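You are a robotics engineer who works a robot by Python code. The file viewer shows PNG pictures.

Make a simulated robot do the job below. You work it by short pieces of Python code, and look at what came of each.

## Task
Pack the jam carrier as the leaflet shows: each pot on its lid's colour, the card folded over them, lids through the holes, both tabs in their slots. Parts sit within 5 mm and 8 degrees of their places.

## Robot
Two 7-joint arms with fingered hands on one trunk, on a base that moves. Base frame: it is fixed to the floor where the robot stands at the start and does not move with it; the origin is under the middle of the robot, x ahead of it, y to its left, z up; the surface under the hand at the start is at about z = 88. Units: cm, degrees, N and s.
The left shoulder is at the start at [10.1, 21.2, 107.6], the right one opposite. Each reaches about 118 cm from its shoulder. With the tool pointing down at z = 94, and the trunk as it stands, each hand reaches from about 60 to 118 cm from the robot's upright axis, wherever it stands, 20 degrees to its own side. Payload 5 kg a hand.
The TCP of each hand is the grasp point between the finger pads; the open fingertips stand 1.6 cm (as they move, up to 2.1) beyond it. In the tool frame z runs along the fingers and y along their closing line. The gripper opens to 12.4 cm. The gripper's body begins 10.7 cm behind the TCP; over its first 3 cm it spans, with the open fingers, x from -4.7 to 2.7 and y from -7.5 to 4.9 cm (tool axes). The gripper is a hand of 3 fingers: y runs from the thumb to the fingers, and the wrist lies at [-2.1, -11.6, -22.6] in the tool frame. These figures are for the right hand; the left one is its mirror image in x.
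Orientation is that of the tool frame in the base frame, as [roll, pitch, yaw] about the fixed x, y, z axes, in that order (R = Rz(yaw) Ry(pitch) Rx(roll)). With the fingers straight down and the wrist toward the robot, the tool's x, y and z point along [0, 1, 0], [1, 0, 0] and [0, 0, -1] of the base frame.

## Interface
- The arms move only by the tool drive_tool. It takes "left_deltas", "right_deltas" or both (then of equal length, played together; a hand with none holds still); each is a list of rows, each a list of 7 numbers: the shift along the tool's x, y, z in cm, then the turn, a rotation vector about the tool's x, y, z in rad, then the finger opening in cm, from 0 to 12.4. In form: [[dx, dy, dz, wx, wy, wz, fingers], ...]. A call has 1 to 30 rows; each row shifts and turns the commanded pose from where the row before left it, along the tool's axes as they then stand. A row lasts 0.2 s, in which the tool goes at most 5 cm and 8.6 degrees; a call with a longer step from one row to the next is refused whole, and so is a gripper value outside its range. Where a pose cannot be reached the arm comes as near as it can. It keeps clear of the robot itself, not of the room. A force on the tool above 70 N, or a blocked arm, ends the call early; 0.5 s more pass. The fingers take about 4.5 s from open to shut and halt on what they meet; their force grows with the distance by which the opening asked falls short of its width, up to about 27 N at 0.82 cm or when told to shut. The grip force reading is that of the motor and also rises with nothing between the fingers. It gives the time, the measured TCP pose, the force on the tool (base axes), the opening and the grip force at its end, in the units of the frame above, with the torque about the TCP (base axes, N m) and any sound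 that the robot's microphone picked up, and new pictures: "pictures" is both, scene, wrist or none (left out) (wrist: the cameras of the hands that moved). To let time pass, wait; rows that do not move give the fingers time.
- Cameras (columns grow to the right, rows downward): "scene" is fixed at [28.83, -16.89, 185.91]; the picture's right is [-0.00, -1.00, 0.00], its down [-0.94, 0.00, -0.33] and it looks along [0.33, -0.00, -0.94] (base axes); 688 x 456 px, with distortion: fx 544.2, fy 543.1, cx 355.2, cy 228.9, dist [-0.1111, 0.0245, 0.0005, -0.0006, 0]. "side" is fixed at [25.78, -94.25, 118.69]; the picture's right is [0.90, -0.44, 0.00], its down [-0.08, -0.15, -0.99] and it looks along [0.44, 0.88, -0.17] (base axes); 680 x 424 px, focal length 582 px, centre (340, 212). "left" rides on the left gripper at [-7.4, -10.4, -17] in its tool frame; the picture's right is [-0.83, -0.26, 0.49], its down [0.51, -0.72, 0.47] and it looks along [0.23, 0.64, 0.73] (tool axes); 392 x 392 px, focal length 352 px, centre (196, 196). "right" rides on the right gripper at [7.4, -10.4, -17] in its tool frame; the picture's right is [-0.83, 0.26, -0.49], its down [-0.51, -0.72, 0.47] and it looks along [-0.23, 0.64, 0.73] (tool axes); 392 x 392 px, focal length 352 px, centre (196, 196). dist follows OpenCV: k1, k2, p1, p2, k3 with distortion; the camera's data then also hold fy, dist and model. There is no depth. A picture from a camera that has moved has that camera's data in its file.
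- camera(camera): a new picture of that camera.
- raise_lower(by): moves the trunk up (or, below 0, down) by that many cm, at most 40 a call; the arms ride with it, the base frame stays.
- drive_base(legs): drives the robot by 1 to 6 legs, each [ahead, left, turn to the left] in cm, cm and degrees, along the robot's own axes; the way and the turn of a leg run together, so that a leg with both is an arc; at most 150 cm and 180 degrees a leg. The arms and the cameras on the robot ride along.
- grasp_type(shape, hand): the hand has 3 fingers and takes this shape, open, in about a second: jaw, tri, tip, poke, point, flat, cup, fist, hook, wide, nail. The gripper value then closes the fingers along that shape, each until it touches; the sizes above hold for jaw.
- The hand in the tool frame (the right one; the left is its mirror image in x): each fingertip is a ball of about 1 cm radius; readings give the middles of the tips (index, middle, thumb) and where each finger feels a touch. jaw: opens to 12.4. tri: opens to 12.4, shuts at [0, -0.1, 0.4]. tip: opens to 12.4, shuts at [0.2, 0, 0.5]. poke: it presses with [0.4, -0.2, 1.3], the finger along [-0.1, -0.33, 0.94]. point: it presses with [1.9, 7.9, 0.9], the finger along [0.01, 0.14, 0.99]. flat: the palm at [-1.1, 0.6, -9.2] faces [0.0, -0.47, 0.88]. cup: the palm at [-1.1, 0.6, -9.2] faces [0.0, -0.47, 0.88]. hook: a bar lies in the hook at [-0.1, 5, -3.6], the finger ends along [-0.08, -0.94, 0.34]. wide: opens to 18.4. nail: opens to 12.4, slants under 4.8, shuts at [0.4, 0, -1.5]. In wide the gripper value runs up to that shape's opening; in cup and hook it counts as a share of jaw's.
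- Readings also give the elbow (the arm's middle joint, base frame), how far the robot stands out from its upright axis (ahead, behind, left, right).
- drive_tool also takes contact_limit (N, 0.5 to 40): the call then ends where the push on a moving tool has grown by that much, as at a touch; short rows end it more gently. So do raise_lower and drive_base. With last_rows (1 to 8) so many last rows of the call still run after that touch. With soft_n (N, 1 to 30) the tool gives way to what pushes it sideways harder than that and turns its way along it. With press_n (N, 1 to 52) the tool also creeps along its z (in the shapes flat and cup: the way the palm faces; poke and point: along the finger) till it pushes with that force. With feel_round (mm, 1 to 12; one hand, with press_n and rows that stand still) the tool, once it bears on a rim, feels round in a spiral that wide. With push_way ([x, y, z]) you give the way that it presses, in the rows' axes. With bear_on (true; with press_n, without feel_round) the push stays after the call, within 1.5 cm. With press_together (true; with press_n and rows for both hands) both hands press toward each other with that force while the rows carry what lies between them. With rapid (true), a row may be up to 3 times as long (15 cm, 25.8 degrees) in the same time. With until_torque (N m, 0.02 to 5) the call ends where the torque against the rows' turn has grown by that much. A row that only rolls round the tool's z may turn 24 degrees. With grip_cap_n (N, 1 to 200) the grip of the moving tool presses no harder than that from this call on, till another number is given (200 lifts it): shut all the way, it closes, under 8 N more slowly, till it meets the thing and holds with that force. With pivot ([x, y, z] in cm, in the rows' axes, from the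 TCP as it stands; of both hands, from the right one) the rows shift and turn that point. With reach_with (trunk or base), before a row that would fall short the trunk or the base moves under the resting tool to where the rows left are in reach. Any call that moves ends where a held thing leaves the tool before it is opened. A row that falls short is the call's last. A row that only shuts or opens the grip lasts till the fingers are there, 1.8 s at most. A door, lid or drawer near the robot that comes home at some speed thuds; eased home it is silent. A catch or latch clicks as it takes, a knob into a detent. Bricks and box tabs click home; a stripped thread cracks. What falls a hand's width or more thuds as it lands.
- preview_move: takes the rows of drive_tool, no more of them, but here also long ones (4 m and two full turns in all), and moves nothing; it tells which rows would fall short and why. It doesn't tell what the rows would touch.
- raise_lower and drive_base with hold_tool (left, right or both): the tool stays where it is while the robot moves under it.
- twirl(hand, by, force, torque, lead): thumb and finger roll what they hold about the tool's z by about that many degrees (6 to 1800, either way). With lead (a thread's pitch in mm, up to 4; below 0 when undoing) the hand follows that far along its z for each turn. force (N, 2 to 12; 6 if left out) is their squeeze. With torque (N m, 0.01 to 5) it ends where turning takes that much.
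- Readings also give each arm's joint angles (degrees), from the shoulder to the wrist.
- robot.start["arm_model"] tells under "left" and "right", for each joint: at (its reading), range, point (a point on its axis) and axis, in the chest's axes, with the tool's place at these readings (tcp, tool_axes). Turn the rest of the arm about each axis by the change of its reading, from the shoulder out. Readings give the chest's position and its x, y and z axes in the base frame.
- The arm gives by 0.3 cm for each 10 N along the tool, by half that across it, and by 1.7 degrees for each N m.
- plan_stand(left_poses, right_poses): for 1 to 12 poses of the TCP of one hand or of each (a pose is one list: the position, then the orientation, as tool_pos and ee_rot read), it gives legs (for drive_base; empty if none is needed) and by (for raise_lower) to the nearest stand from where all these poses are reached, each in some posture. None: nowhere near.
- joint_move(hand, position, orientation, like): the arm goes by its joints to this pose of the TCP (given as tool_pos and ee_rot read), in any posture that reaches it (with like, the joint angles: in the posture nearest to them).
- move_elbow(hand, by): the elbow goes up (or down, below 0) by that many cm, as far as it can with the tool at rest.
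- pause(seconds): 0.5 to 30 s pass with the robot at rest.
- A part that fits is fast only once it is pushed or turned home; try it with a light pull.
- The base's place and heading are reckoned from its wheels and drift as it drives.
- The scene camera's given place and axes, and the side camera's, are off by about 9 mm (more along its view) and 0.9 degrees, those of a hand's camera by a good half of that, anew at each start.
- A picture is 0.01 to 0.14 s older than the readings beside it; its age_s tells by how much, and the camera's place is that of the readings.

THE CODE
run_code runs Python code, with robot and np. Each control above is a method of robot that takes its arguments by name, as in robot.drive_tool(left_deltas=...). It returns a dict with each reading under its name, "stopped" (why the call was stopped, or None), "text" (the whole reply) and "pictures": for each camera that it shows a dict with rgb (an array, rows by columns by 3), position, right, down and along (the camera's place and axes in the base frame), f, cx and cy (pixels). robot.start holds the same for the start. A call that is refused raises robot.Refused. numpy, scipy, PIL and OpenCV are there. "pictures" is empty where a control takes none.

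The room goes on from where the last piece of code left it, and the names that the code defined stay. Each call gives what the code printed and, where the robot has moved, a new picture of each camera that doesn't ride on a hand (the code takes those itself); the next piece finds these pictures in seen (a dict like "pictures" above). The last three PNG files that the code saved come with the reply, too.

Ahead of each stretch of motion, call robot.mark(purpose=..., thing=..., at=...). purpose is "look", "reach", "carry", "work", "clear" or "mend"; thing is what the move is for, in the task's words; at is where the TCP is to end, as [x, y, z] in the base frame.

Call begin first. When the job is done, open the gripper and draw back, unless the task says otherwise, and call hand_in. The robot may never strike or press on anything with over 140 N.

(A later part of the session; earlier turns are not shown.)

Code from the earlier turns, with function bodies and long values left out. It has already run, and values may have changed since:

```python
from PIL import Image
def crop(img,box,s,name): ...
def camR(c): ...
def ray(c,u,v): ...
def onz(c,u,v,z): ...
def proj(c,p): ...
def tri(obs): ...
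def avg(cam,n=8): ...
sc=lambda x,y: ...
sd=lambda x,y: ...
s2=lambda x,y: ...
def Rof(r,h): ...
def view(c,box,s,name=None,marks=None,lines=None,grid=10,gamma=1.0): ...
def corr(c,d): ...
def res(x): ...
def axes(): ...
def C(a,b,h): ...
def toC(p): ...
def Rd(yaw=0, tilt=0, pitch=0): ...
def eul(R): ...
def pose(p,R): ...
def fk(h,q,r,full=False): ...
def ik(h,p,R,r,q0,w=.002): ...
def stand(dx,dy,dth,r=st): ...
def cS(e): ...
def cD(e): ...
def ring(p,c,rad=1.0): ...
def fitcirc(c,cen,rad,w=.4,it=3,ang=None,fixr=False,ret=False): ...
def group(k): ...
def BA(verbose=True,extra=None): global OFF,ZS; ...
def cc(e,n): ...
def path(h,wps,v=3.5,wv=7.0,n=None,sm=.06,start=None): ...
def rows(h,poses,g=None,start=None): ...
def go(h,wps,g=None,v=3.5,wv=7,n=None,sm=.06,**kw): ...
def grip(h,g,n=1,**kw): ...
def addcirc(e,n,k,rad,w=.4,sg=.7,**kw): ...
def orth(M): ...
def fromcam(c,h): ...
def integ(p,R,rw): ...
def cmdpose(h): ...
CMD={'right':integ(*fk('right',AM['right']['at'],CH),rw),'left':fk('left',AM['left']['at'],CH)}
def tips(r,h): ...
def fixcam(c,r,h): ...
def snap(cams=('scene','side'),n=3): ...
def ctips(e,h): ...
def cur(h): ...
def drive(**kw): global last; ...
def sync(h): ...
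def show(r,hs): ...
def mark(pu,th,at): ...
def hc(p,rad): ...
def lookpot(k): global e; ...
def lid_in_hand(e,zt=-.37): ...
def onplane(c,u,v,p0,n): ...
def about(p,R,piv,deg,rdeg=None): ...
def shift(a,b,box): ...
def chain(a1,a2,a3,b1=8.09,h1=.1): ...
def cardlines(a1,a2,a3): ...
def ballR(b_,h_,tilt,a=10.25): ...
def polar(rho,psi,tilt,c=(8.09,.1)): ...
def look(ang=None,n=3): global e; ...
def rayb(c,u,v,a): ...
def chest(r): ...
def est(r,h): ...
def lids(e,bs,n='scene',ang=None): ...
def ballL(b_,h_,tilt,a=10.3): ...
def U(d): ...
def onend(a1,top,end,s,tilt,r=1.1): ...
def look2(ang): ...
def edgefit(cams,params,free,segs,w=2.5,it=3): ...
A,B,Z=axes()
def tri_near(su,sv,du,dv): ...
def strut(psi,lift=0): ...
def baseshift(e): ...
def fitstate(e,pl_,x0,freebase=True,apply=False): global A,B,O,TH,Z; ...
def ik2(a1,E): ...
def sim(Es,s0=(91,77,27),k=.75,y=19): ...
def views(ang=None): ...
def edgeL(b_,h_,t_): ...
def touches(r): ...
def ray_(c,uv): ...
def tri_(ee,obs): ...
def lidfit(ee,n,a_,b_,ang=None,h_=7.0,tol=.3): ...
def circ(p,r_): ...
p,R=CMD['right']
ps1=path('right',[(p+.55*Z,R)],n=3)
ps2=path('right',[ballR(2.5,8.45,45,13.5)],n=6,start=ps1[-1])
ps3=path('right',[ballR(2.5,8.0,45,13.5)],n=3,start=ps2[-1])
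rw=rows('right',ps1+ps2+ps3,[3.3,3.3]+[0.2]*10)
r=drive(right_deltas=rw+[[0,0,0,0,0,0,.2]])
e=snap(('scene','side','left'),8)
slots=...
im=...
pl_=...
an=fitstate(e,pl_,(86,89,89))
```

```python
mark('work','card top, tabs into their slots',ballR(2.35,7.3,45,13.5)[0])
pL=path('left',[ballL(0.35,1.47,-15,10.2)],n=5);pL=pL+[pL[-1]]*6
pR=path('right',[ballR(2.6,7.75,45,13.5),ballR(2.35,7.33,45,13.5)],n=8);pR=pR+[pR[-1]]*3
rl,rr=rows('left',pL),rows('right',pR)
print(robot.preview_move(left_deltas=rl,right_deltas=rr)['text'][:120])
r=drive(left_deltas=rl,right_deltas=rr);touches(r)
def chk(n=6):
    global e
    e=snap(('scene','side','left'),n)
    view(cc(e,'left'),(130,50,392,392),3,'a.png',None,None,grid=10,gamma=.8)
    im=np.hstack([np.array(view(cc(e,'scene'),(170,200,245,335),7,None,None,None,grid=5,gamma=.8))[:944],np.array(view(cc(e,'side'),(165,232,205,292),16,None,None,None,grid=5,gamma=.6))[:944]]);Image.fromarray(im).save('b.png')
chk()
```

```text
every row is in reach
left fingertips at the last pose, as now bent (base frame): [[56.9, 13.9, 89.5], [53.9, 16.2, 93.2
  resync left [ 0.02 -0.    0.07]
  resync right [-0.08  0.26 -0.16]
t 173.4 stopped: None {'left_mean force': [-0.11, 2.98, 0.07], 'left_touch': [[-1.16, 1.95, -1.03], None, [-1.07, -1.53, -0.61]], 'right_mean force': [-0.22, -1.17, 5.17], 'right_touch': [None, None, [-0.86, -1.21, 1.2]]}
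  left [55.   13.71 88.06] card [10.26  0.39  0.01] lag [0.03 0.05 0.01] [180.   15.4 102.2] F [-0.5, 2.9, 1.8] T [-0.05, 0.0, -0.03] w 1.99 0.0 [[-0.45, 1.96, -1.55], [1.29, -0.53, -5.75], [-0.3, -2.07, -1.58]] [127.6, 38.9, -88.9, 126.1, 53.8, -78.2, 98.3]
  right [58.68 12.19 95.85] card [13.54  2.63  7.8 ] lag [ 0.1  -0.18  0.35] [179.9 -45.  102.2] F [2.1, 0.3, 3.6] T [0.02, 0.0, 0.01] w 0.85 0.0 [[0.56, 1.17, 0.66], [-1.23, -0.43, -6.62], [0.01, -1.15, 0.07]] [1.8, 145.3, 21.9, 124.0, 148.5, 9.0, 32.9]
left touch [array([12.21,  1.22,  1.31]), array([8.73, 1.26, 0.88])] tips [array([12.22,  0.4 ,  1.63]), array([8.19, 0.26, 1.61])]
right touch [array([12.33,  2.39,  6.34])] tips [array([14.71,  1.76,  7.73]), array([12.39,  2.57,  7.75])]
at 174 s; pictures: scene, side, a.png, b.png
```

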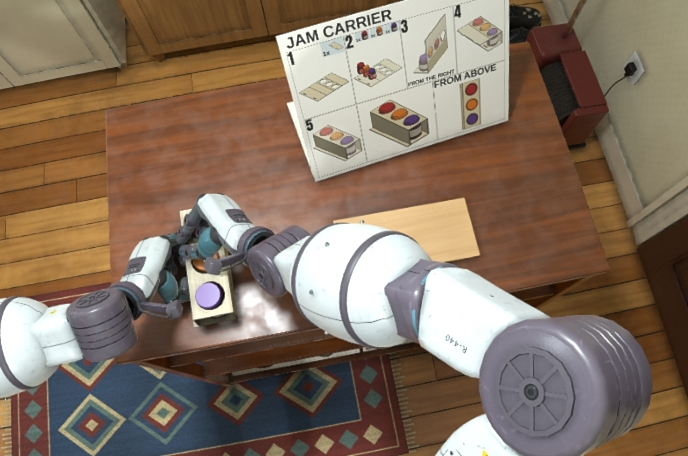

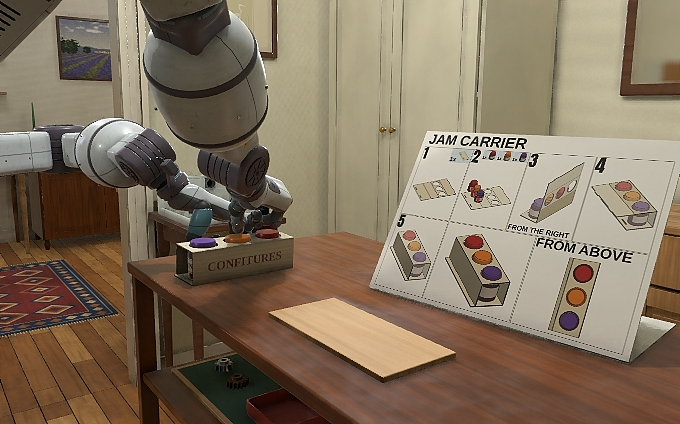

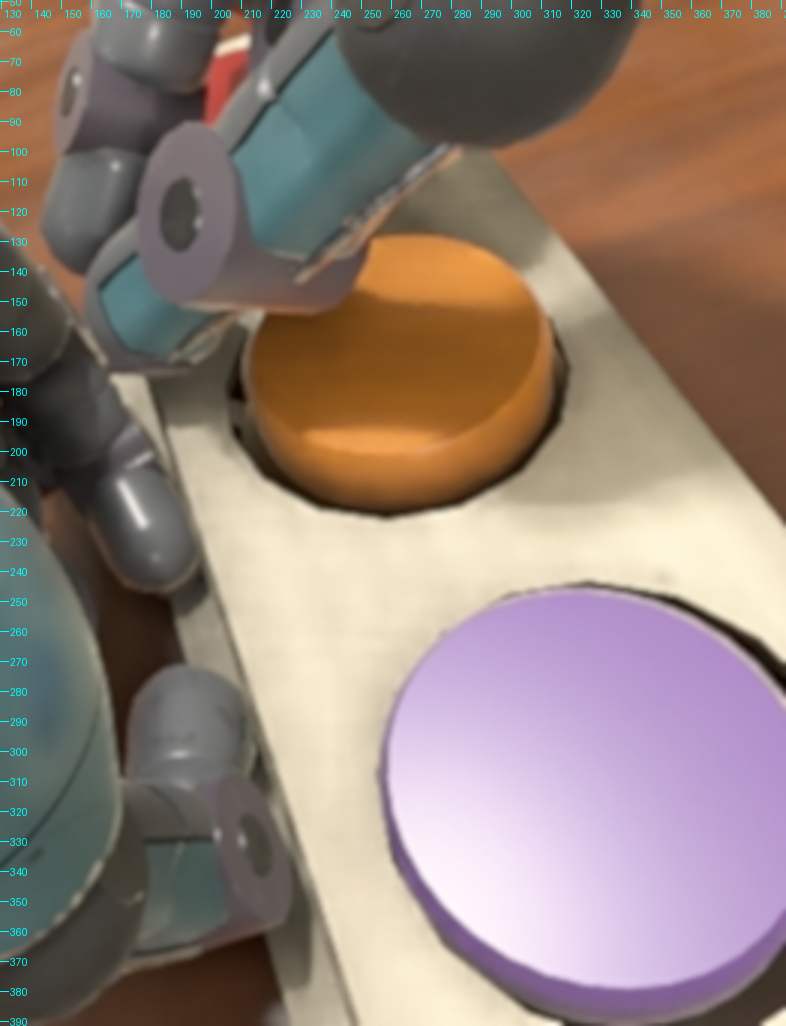

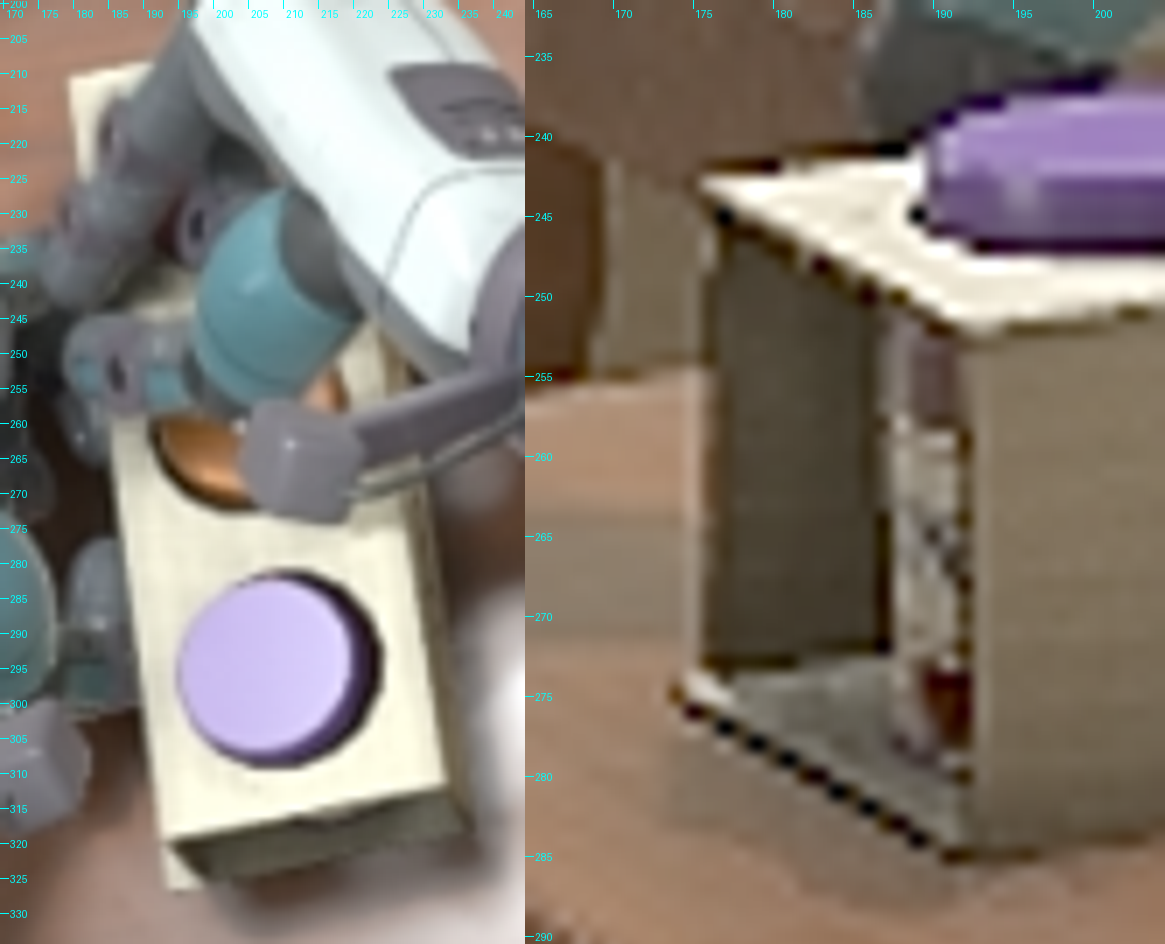

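```python
print(r['text'])
CMD['right']=ballR(2.35,7.33,45,13.5)
mark('work','end wall, tabs into their slots',ballL(0.72,1.5,-15,10.2)[0])
pL=path('left',[ballL(0.72,1.5,-15,10.2)],n=6);pL=pL+[pL[-1]]*3
r=drive(left_deltas=rows('left',pL));show(r,['right']);touches(r)
chk()
```

```text
clock: 173.4
left_tool_pos: [55.0, 13.72, 88.13]
left_ee_rot: [179.9, 15.4, 102.2]
left_force: [-0.5, 2.9, 1.8]
left_mean force: [-0.11, 2.98, 0.07]
left_torque: [-0.05, 0.0, -0.03]
left_width: 1.99
left_grasp_force: 0.0
left_shape: nail
left_fingertips: [[-0.45, 1.96, -1.55], [1.29, -0.53, -5.75], [-0.3, -2.07, -1.58]]
left_touch: [[-1.16, 1.95, -1.03], -, [-1.07, -1.53, -0.61]]
left_joint angles: [127.6, 38.9, -88.9, 126.1, 53.8, -78.2, 98.3]
left_elbow: [28.81, 61.45, 108.34]
right_tool_pos: [58.64, 12.23, 95.81]
right_ee_rot: [179.9, -44.9, 102.2]
right_force: [2.1, 0.3, 3.6]
right_mean force: [-0.22, -1.17, 5.17]
right_torque: [0.02, 0.0, 0.01]
right_width: 0.85
right_grasp_force: 0.0
right_shape: tip
right_fingertips: [[0.56, 1.17, 0.66], [-1.23, -0.43, -6.62], [0.01, -1.15, 0.07]]
right_touch: [-, -, [-0.86, -1.21, 1.2]]
right_joint angles: [1.8, 145.3, 21.9, 124.0, 148.5, 9.0, 32.9]
right_elbow: [31.83, -35.06, 138.64]
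left joints allow a turn about the tool's z of: [250.0, -80.0]
right joints allow a turn about the tool's z of: [0.0, -30.0]
trunk travel left (down, up): [-26.5, 29.9]
robot x, y, heading: [-11.55, 5.38, 9.9]
stands out: [76.2, 29.9, 56.0, 56.4]
chest position: [-3.44, 6.68, 108.92]
chest axes: [[0.7903, 0.1383, -0.5969], [-0.1726, 0.985, -0.0003], [0.5879, 0.1033, 0.8023]]
t 176.9 stopped: None {'left_mean force': [-0.43, 1.61, -0.06], 'left_touch': [[-1.31, 1.97, -1.09], None, None], 'right_mean force': [-0.6, 0.13, 0.28], 'heard': 'click, click'}
  left [55.08 13.35 87.95] card [10.26  0.75 -0.1 ] lag [ 0.05  0.05 -0.07] [180.   15.4 102.2] F [-0.1, 1.2, 0.0] T [-0.03, 0.0, 0.02] w 2.03 0.0 [[-0.46, 1.96, -1.31], [1.29, -0.53, -5.75], [-0.25, -2.13, -1.73]] [127.4, 38.4, -88.8, 125.9, 53.6, -78.5, 98.6]
t 176.9 stopped: None {'left_mean force': [-0.43, 1.61, -0.06], 'left_touch': [[-1.31, 1.97, -1.09], None, None], 'right_mean force': [-0.6, 0.13, 0.28], 'heard': 'click, click'}
  right [58.65 12.19 95.83] card [13.52  2.62  7.78] lag [-0.    0.08  0.16] [179.8 -45.1 102.3] F [-0.3, 0.8, 0.2] T [0.04, 0.02, -0.04] w 0.0 2.9 [[0.39, 0.64, 0.49], [-1.22, -0.39, -6.49], [0.11, -1.1, 0.31]] [1.8, 145.4, 21.9, 124.1, 148.5, 9.2, 32.8]
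left touch [array([12.23,  1.71,  1.29])] tips [array([12.22,  0.84,  1.28]), array([8.13, 0.54, 1.63])]
right touch [] tips [array([14.15,  2.  ,  7.71]), array([12.42,  2.33,  7.63])]
at 177 s; pictures: scene, side, a.png, b.png
```

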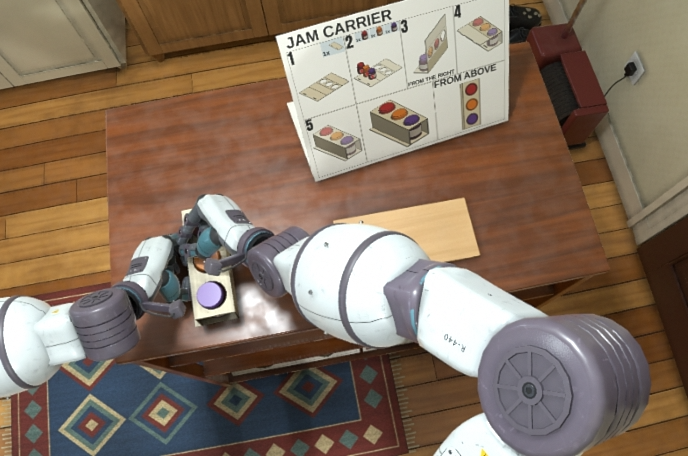

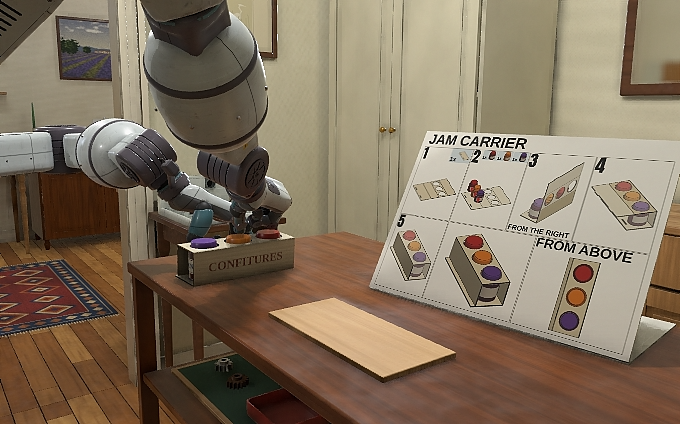

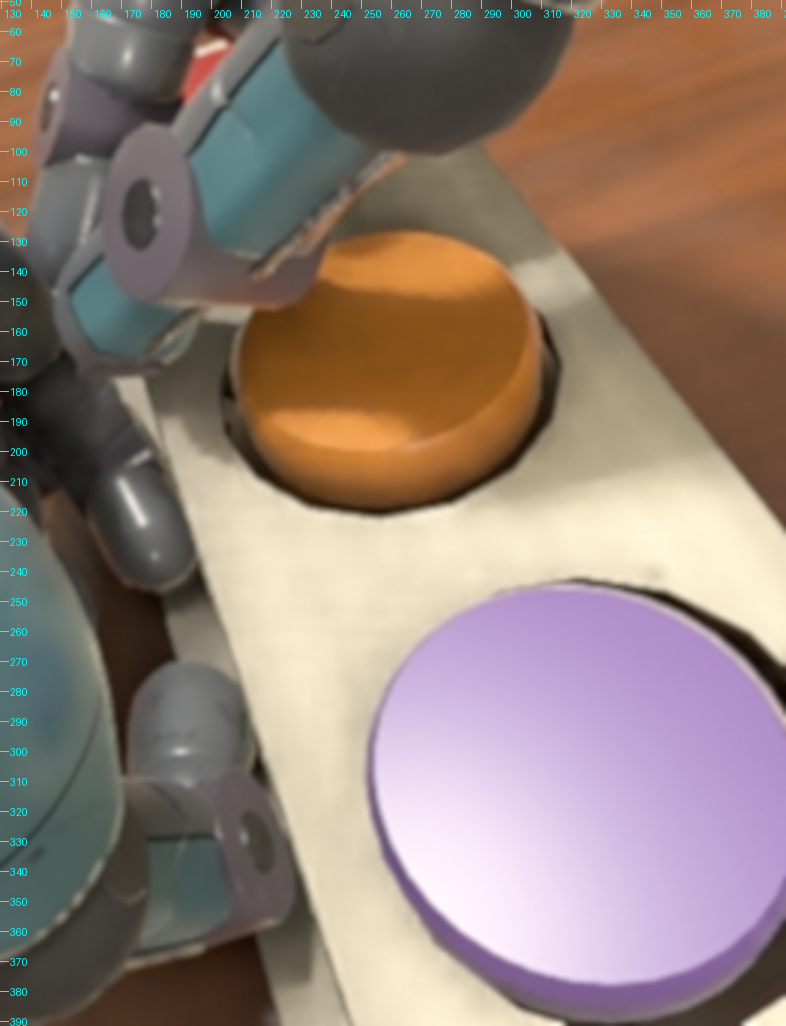

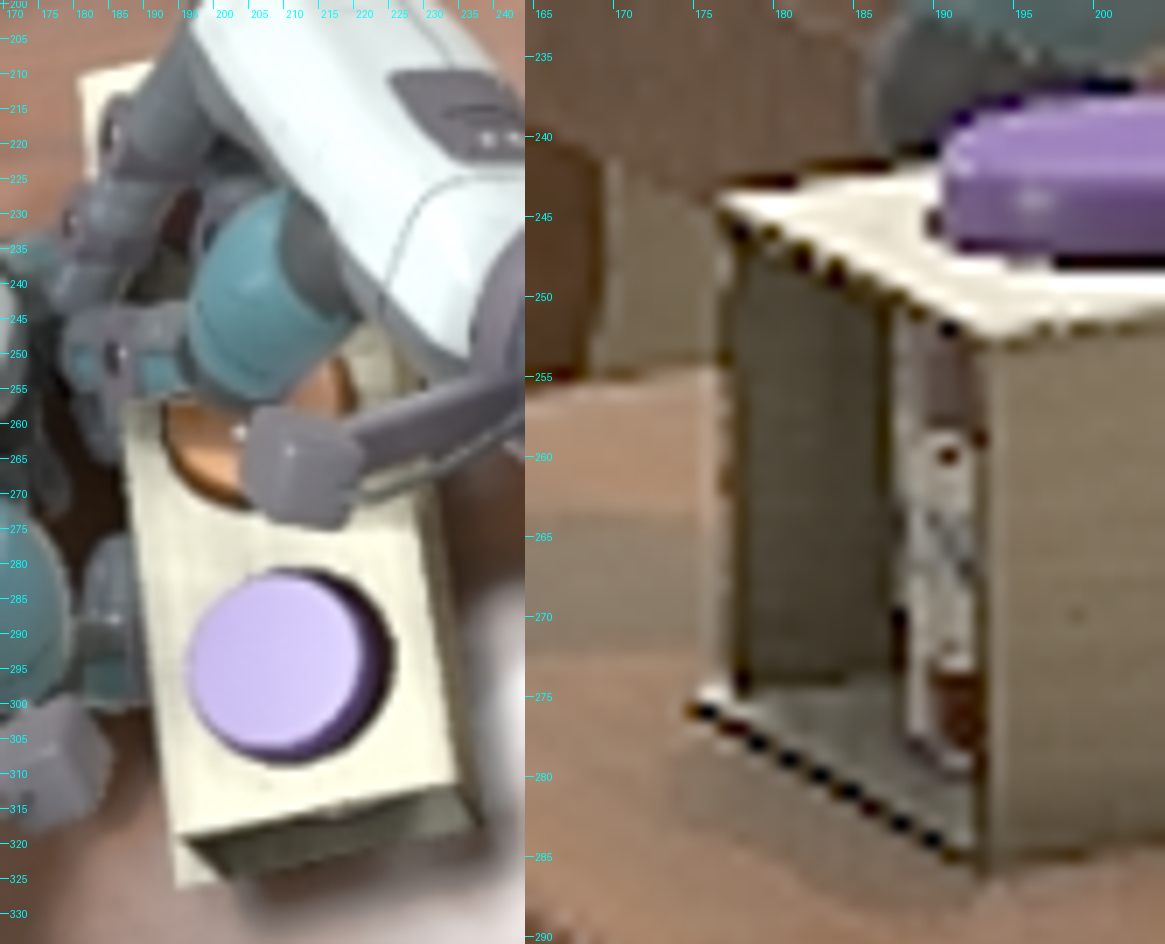

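```python
e=snap(('scene','side','left','right'),8)
pl_=[('scene',0,0,(194.3,326.2)),('scene',0,1,(237.9,317.5)),('scene',0,2,(234.5,311.0)),('scene',0,3,(193.7,318.7)),('scene',20.4,3,(180.4,209.8)),
('side',0,0,(174.4,275)),('side',0,1,(193.2,285.6)),('side',0,2,(193.2,252)),('side',0,3,(176.6,243.7)),('side',0,4,(177,274.3)),('side',20.4,1,(293,267.6)),('side',20.4,2,(294.3,238))]
an=fitstate(e,pl_,(85,95,85),apply=True)
an=ik2(an[0],(1.3,.36));print(an)
look2(tuple(an))
lids(e,(4.9,5.2,4.9))
```

```text
base [ 0.04  0.38 -0.36] angles [85.37 93.32 86.71] [ 85.37 178.69 265.4 ] pts [[8.58, 6.09], [1.83, 6.24], [1.37, 0.51]] res [-0.5  0.8  0.7  0.3 -1.2 -0.5  0.9  0.2  1.   0.6  0.  -1.4  0.   0.9  0.1 -0.3  0.8 -0.6  0.2 -0.2 -0.3 -0.3 -0.2 -2.4]
[85.37 94.67 84.72]
scene [3.58 4.94 7.15] 43
scene [10.26  5.27  7.15] 28
scene [16.37  4.6   7.15] 18
at 177 s; pictures: a.png, b.png, c.png
```

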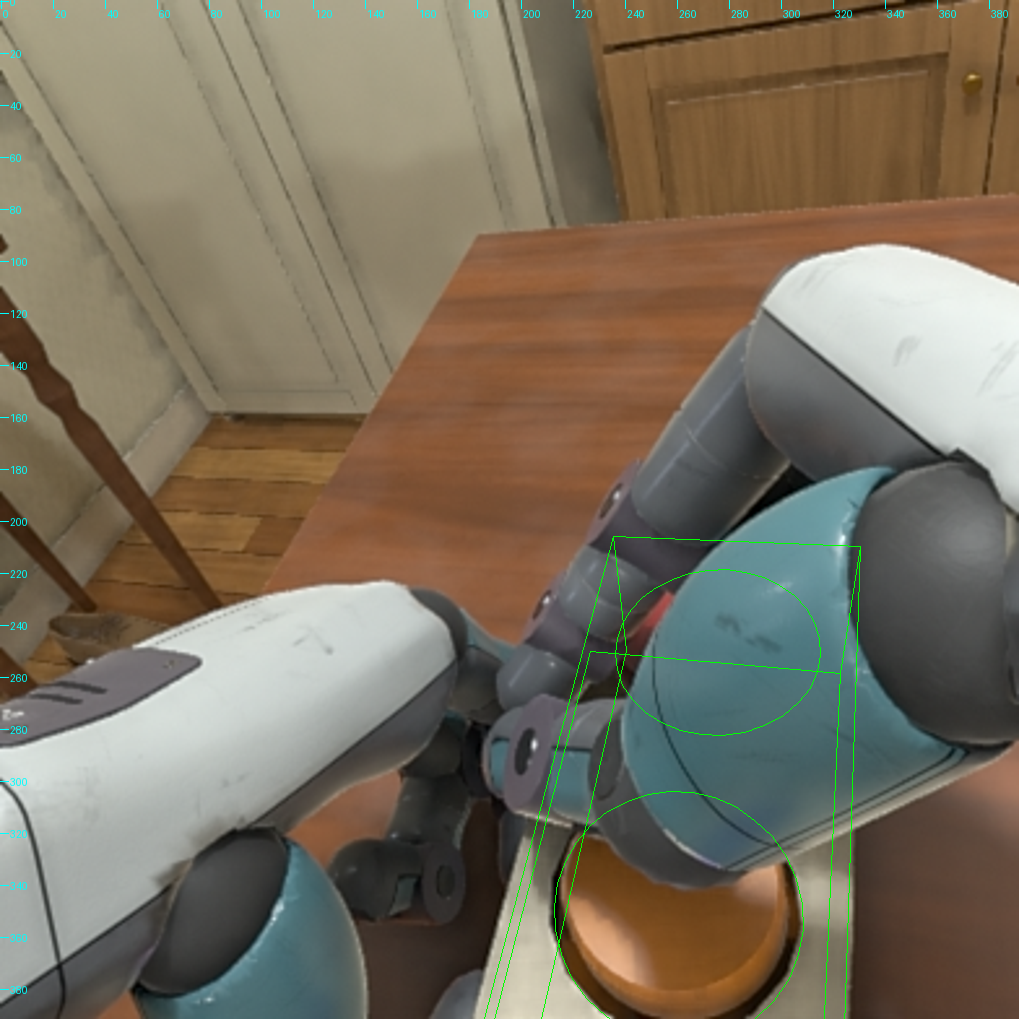

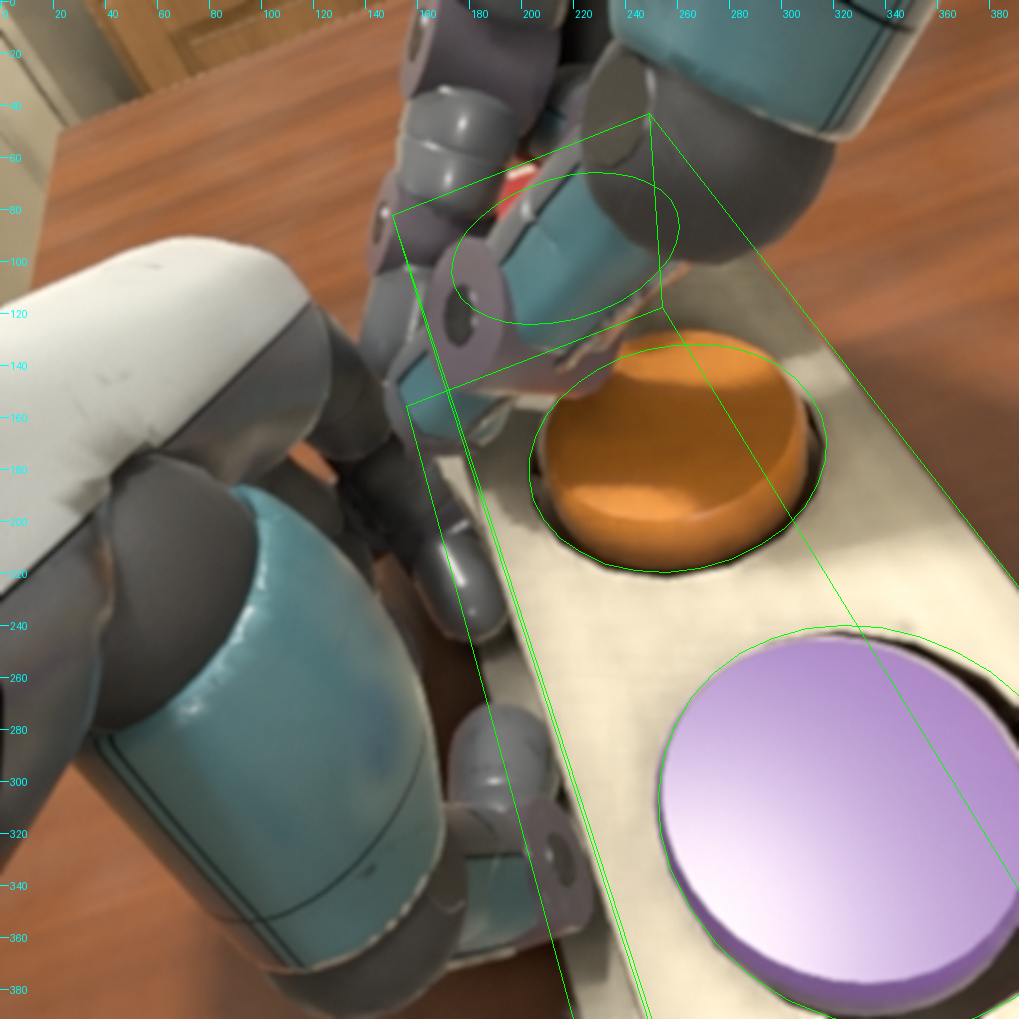

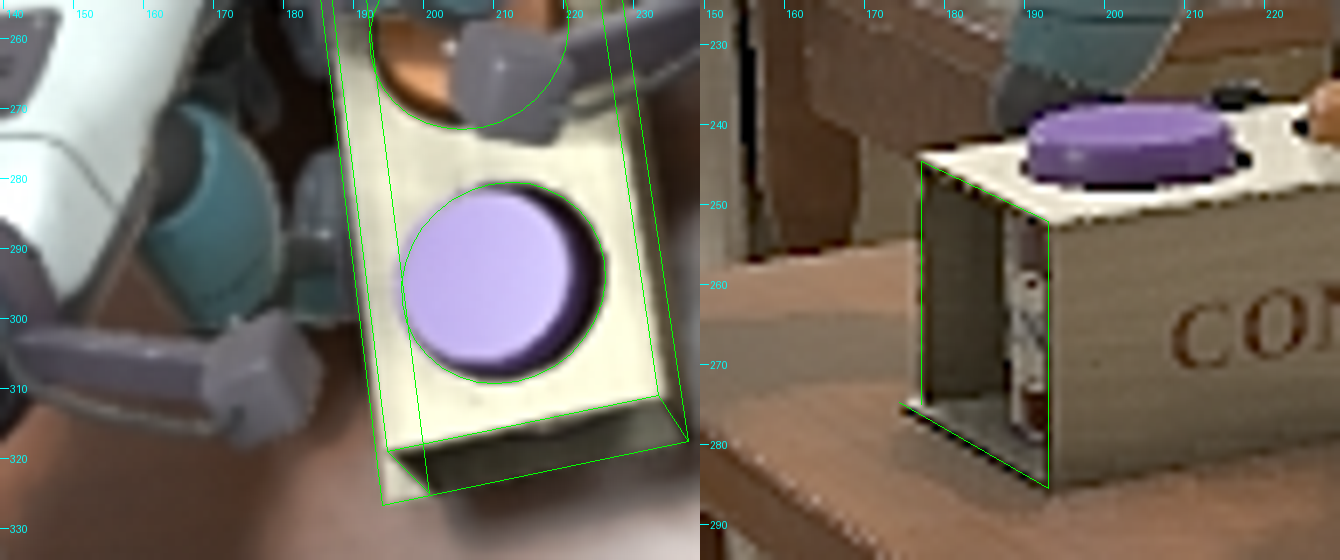

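```python
print(toC(CMD['right'][0]+CMD['right'][1]@[.05,0,.45]),toC(CMD['left'][0]+CMD['left'][1]@[-.33,0,-1.5]))
e_click=e
mark('work','card top, press the tabs home',ballR(2.6,7.08,45,13.6)[0])
ps=path('right',[ballR(2.65,7.42,45,13.6),ballR(2.6,7.08,45,13.6)],n=6);ps+=[ps[-1]]*3
r=drive(right_deltas=rows('right',ps,0),grip_cap_n=5);touches(r)
chk()
print(shift(e_click['side']['rgb'],e['side']['rgb'],(174,240,186,251)))
```

```text
[13.47  1.88  7.33] [10.16  0.27  1.5 ]
t 179.2 stopped: None {'left_mean force': [-0.13, 0.01, 0.03], 'right_mean force': [-0.4, -0.03, 3.74], 'right_touch': [None, None, [-0.26, -0.87, 0.87]]}
  right [58.86 11.5  95.6 ] card [13.55  2.87  7.55] lag [-0.06  0.07  0.19] [-179.9  -45.1  101.5] F [-0.6, 0.9, 3.5] T [0.07, 0.07, 0.0] w 0.14 4.3 [[0.53, 0.63, 0.44], [-1.28, -0.31, -6.81], [0.28, -1.07, 0.19]] [1.9, 144.7, 21.3, 124.1, 148.2, 9.0, 32.9]
left touch [] tips [array([12.38,  0.39,  1.6 ]), array([8.24, 0.21, 1.62])]
right touch [array([12.68,  2.44,  6.75])] tips [array([14.18,  2.19,  7.61]), array([12.48,  2.54,  7.62])]
[-0.01  0.55]
at 179 s; pictures: scene, side, a.png, b.png
```

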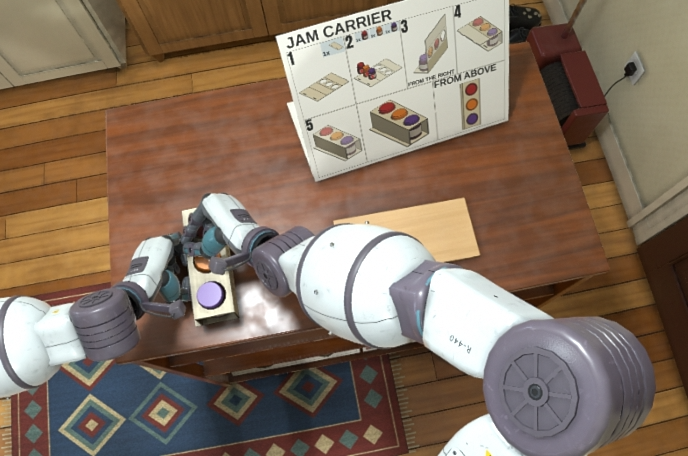

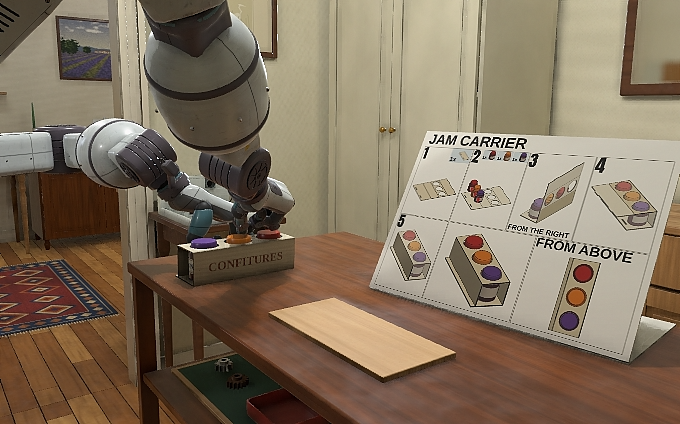

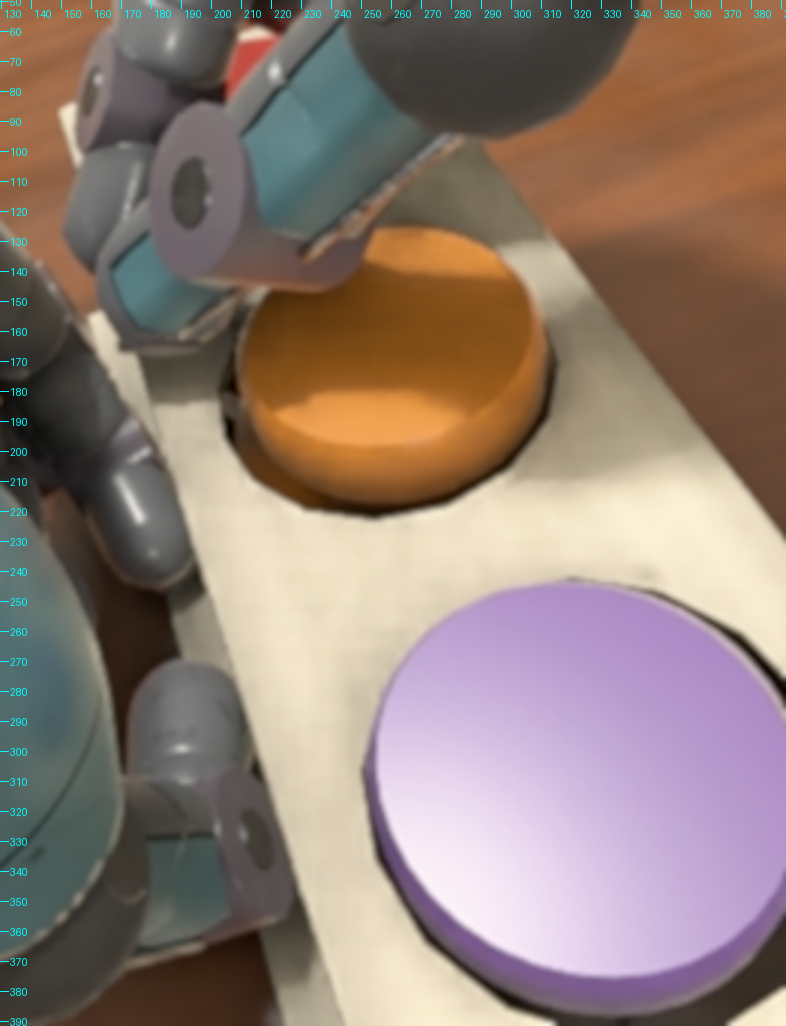

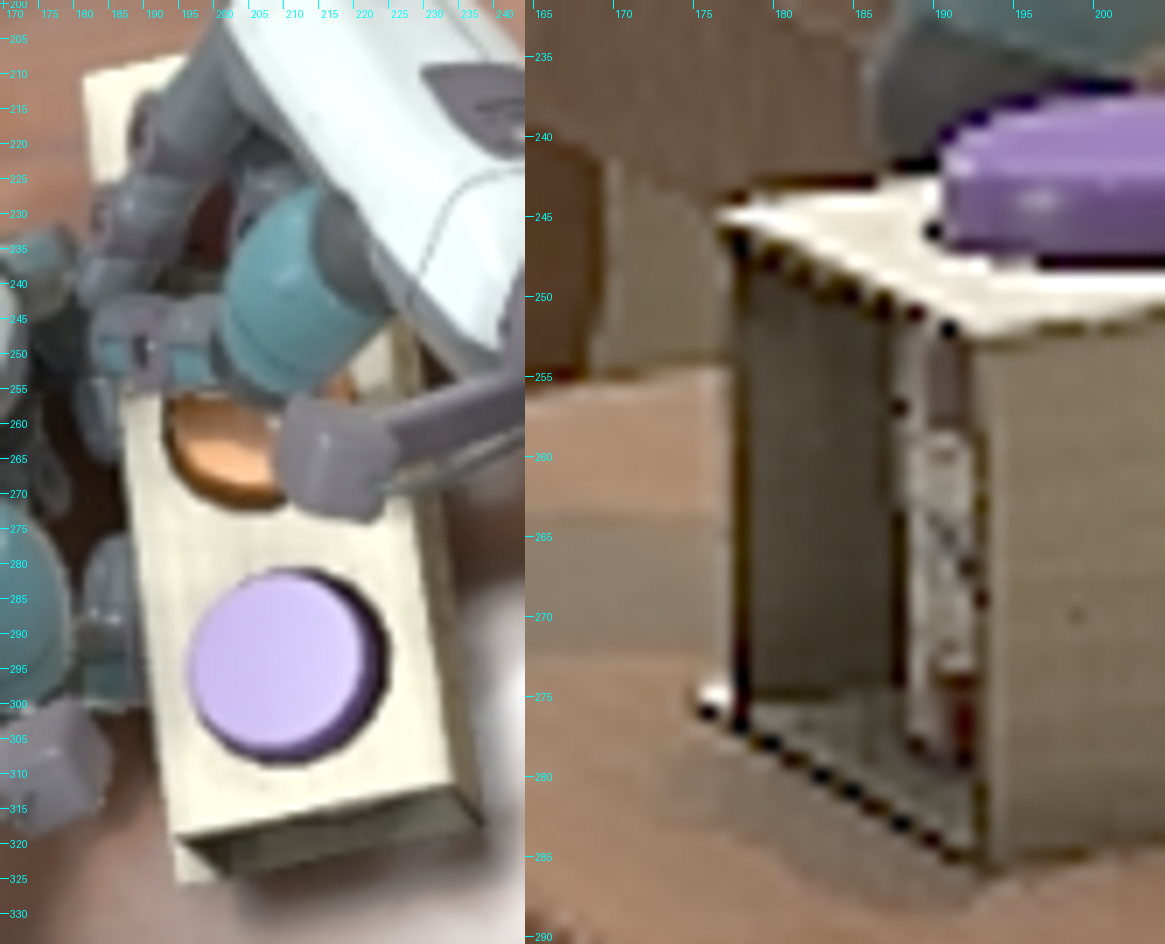

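```python
e_home=e
tg=ballR(10.5,5.2,52,10.3)
mark('mend','carrier wall, to square the box and re-centre the orange pot',tg[0])
ps=path('right',[ballR(2.6,9.8,46,13.6),ballR(11.2,9.8,50,11),tg],v=1.8,sm=.05)
for p,R in ps: print(toC(p+R@[.05,0,.45]),end=' ')
rw=rows('right',ps+[ps[-1]],0)
pv=robot.preview_move(right_deltas=rw);print(pv['text'][:200])
if pv['text'].startswith('every'):
    r=drive(right_deltas=rw);touches(r)
    e=snap(('scene','side','left','right'),8)
    L=cardlines(*ik2(86,(1.3,.36)))
    view(cc(e,'left'),(130,50,392,392),3,'a.png',None,L,grid=10,gamma=.8)
    view(cc(e,'scene'),(170,190,255,335),7,'b.png',None,None,grid=5,gamma=1.2)
    view(cc(e,'right'),(0,100,292,392),3.2,'c.png',None,L,grid=10,gamma=.9)
    lids(e,(4.9,5.2,4.9))
```

```text
[13.6   2.6   7.57] [13.59  2.62  8.55] [13.46  3.06  9.59] [13.09  4.29  9.8 ] [12.66  5.72  9.8 ] [12.23  7.14  9.8 ] [11.79  8.57  9.8 ] [11.37  9.97  9.78] [11.   10.92  9.35] [10.74 10.94  8.11] [10.52 10.72  6.66] [10.37 10.57  5.67] [10.3 10.5  5.2] every row is in reach
right fingertips at the last pose, as now bent (base frame): [[57.8, 3.9, 93.6], [58.3, -3.0, 96.8], [56.2, 3.1, 93.5]]
  resync right [0.04 0.12 0.05]
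t 182.4 stopped: None {}
  right [57.42  3.19 93.74] card [10.46 10.72  5.69] lag [0.09 0.07 0.21] [-179.9  -51.8  101.5] F [0.0, 1.5, 0.8] T [0.01, 0.0, 0.02] w 0.0 2.4 [[0.32, 0.59, 0.57], [-1.22, -0.38, -6.39], [-0.04, -1.11, 0.23]] [0.7, 124.6, 20.7, 126.2, 138.8, 2.5, 29.4]
left touch [] tips [array([12.39,  0.4 ,  1.59]), array([8.24, 0.21, 1.62])]
right touch [] tips [array([11.05, 10.07,  5.59]), array([ 9.35, 10.56,  5.52])]
scene [3.59 4.98 7.15] 36
scene [10.25  5.43  7.15] 50
scene [16.74  5.09  7.15] 55
at 182 s; pictures: scene, side, a.png, b.png, c.png
```

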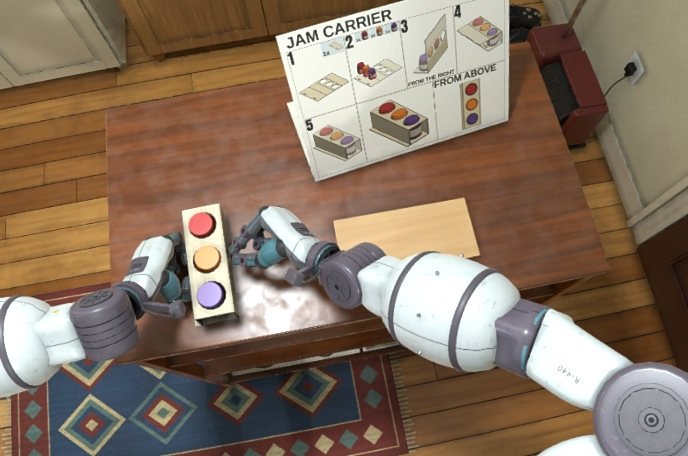

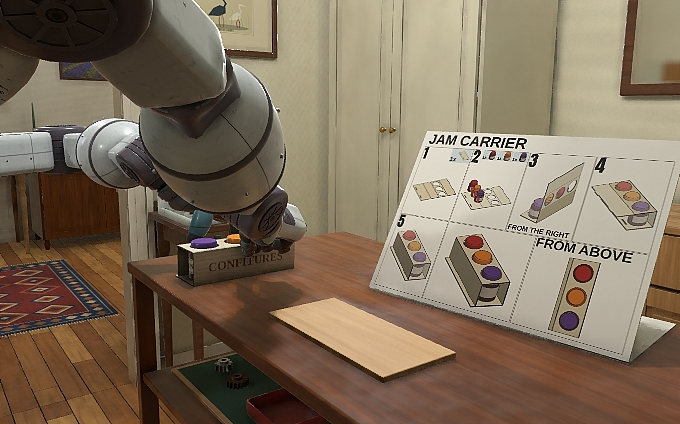

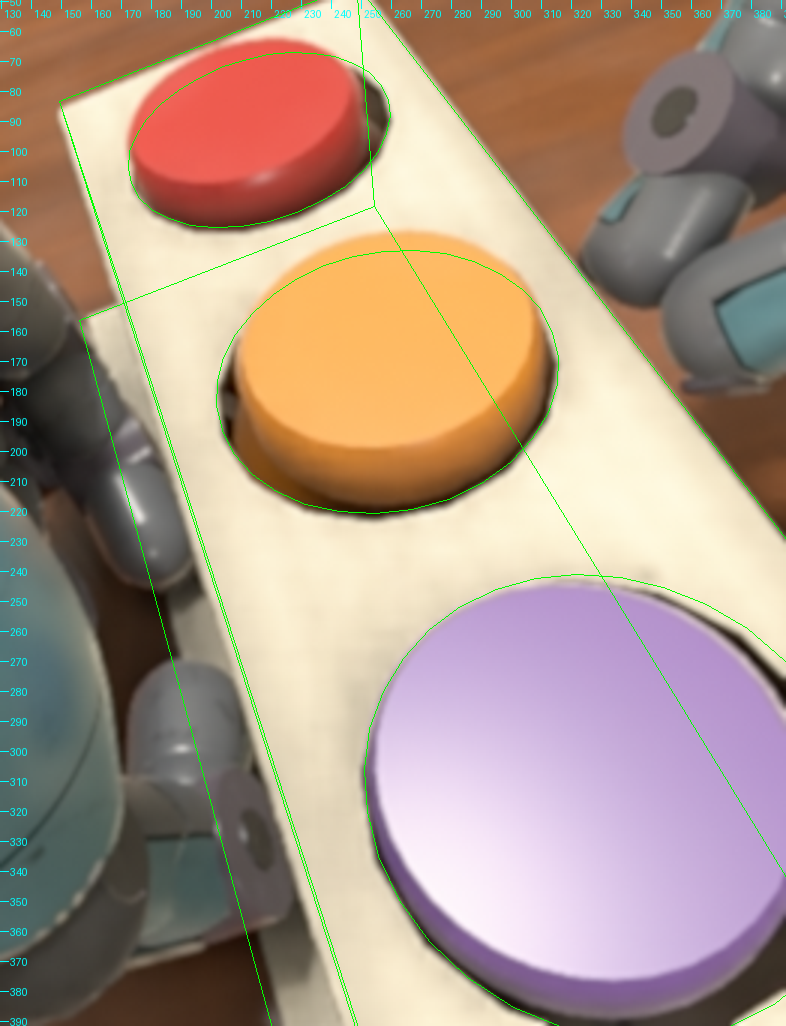

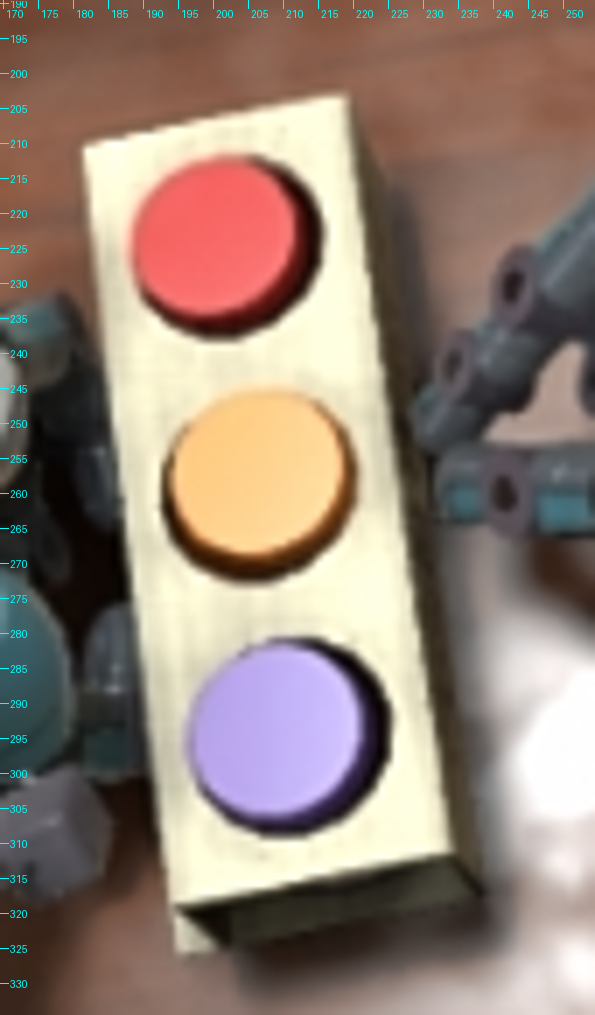

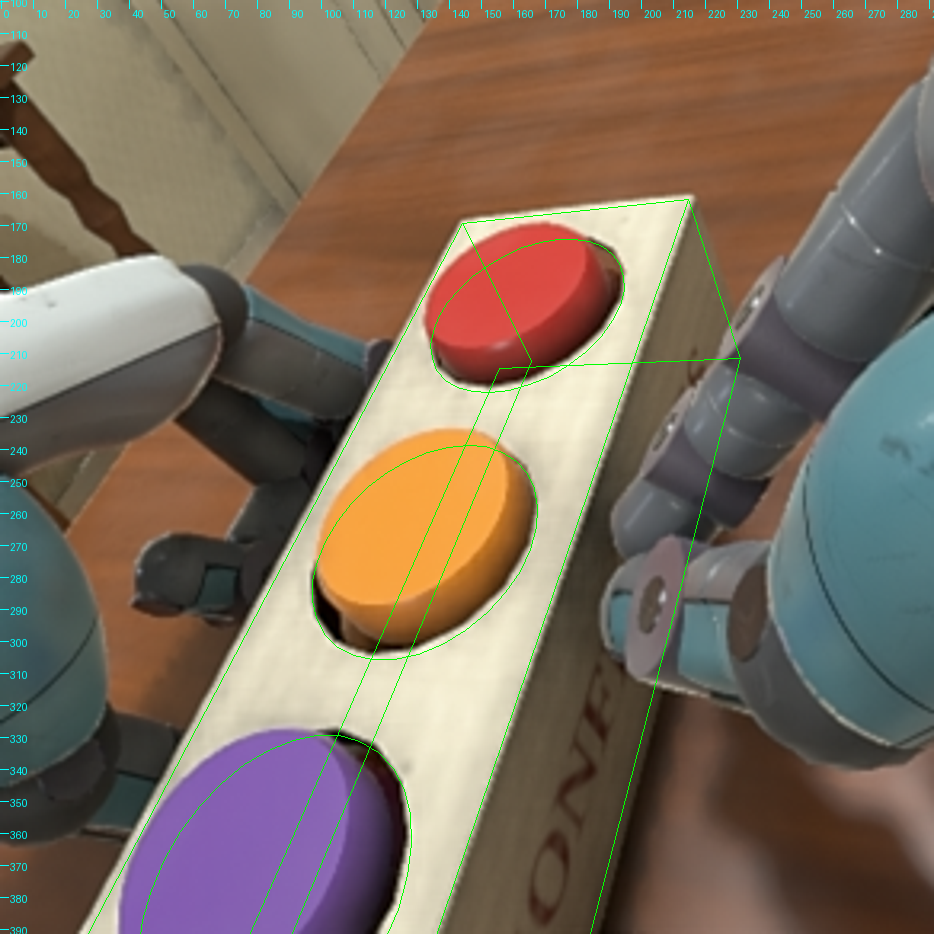

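```python
e_pre=e
print(shift(e_click['side']['rgb'],e['side']['rgb'],(180,278,200,290)),shift(e_click['scene']['rgb'],e['scene']['rgb'],(192,320,203,330)),shift(e_click['left']['rgb'],e['left']['rgb'],(212,372,230,388)))
pl_=[('scene',0,0,(194.4,325.9)),('scene',0,1,(238.2,317.3)),('scene',0,2,(233.7,311.2)),('scene',0,3,(193.0,318.8)),('scene',20.4,3,(180.7,210.2)),('scene',20.4,2,(218.6,202.5)),
('side',0,0,(174.7,275)),('side',0,1,(193.4,285.6)),('side',0,2,(193.2,252)),('side',0,3,(176.6,244.3)),('left',20.4,0,(158.7,153.8)),('left',20.4,3,(148.2,85.5))]
an=fitstate(e,pl_,(85,95,85),apply=True)
lids(e,(4.9,5.2,4.9))
q=chain(*ik2(an[0],(1.3,.36)));hb=(q[2][0]+q[3][0])/2
for n in ('scene','left','right'):
    for a_ in (3.62,10.2,16.8):
        try:
            f=fitcirc(cc(e,n),C(a_,hb,6.2),2.52,.25,ang=(150,330) if n=='scene' else None);print('hole',n,toC(f[0]),round(f[1],2),f[2])
        except Exception as ex: print('no')
print(hb)
L=[circ(p,2.14) for p in [C(*x) for x in lids(e,(4.9,5.2,4.9))]]
view(cc(e,'scene'),(170,190,255,335),7,'b.png',None,L+cardlines(*an),grid=5,gamma=1.2)
view(cc(e,'left'),(130,50,392,392),3,'a.png',None,L+cardlines(*an),grid=10,gamma=.8)
```

```text
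[-0.06  0.09] [-0.17  0.11] [ 0.48 -0.61]
base [ 0.08  0.04 -0.46] angles [ 86.14  94.61 153.16] [ 86.14 180.75 333.91] pts [[8.49, 6.1], [1.75, 6.01], [6.91, 3.48]] res [-0.4  0.5  0.6  0.4 -0.1 -0.9 -0.1  0.4 -0.1  0.4  0.2  0.4  0.4 -1.4 -0.   1.  -0.  -0.5  0.4  0.2 -0.3  0.1 -0.1 -0.7]
scene [3.56 4.92 7.15] 35
scene [10.21  5.3   7.15] 52
scene [16.7   4.91  7.15] 55
hole scene [3.55 5.09 6.2 ] 2.54 51
hole scene [10.23  5.08  6.2 ] 2.59 50
hole scene [16.76  5.03  6.2 ] 2.53 47
hole left [3.53 4.97 6.2 ] 2.48 34
hole left [9.98 4.96 6.2 ] 2.5 51
hole left [16.89  5.06  6.2 ] 2.87 25
hole right [3.53 4.83 6.2 ] 2.73 30
hole right [10.28  4.98  6.2 ] 2.57 48
hole right [16.85  4.96  6.2 ] 2.55 51
5.119662983832093
scene [3.56 4.92 7.15] 35
scene [10.21  5.3   7.15] 52
scene [16.7   4.91  7.15] 55
at 182 s; pictures: b.png, a.png
```

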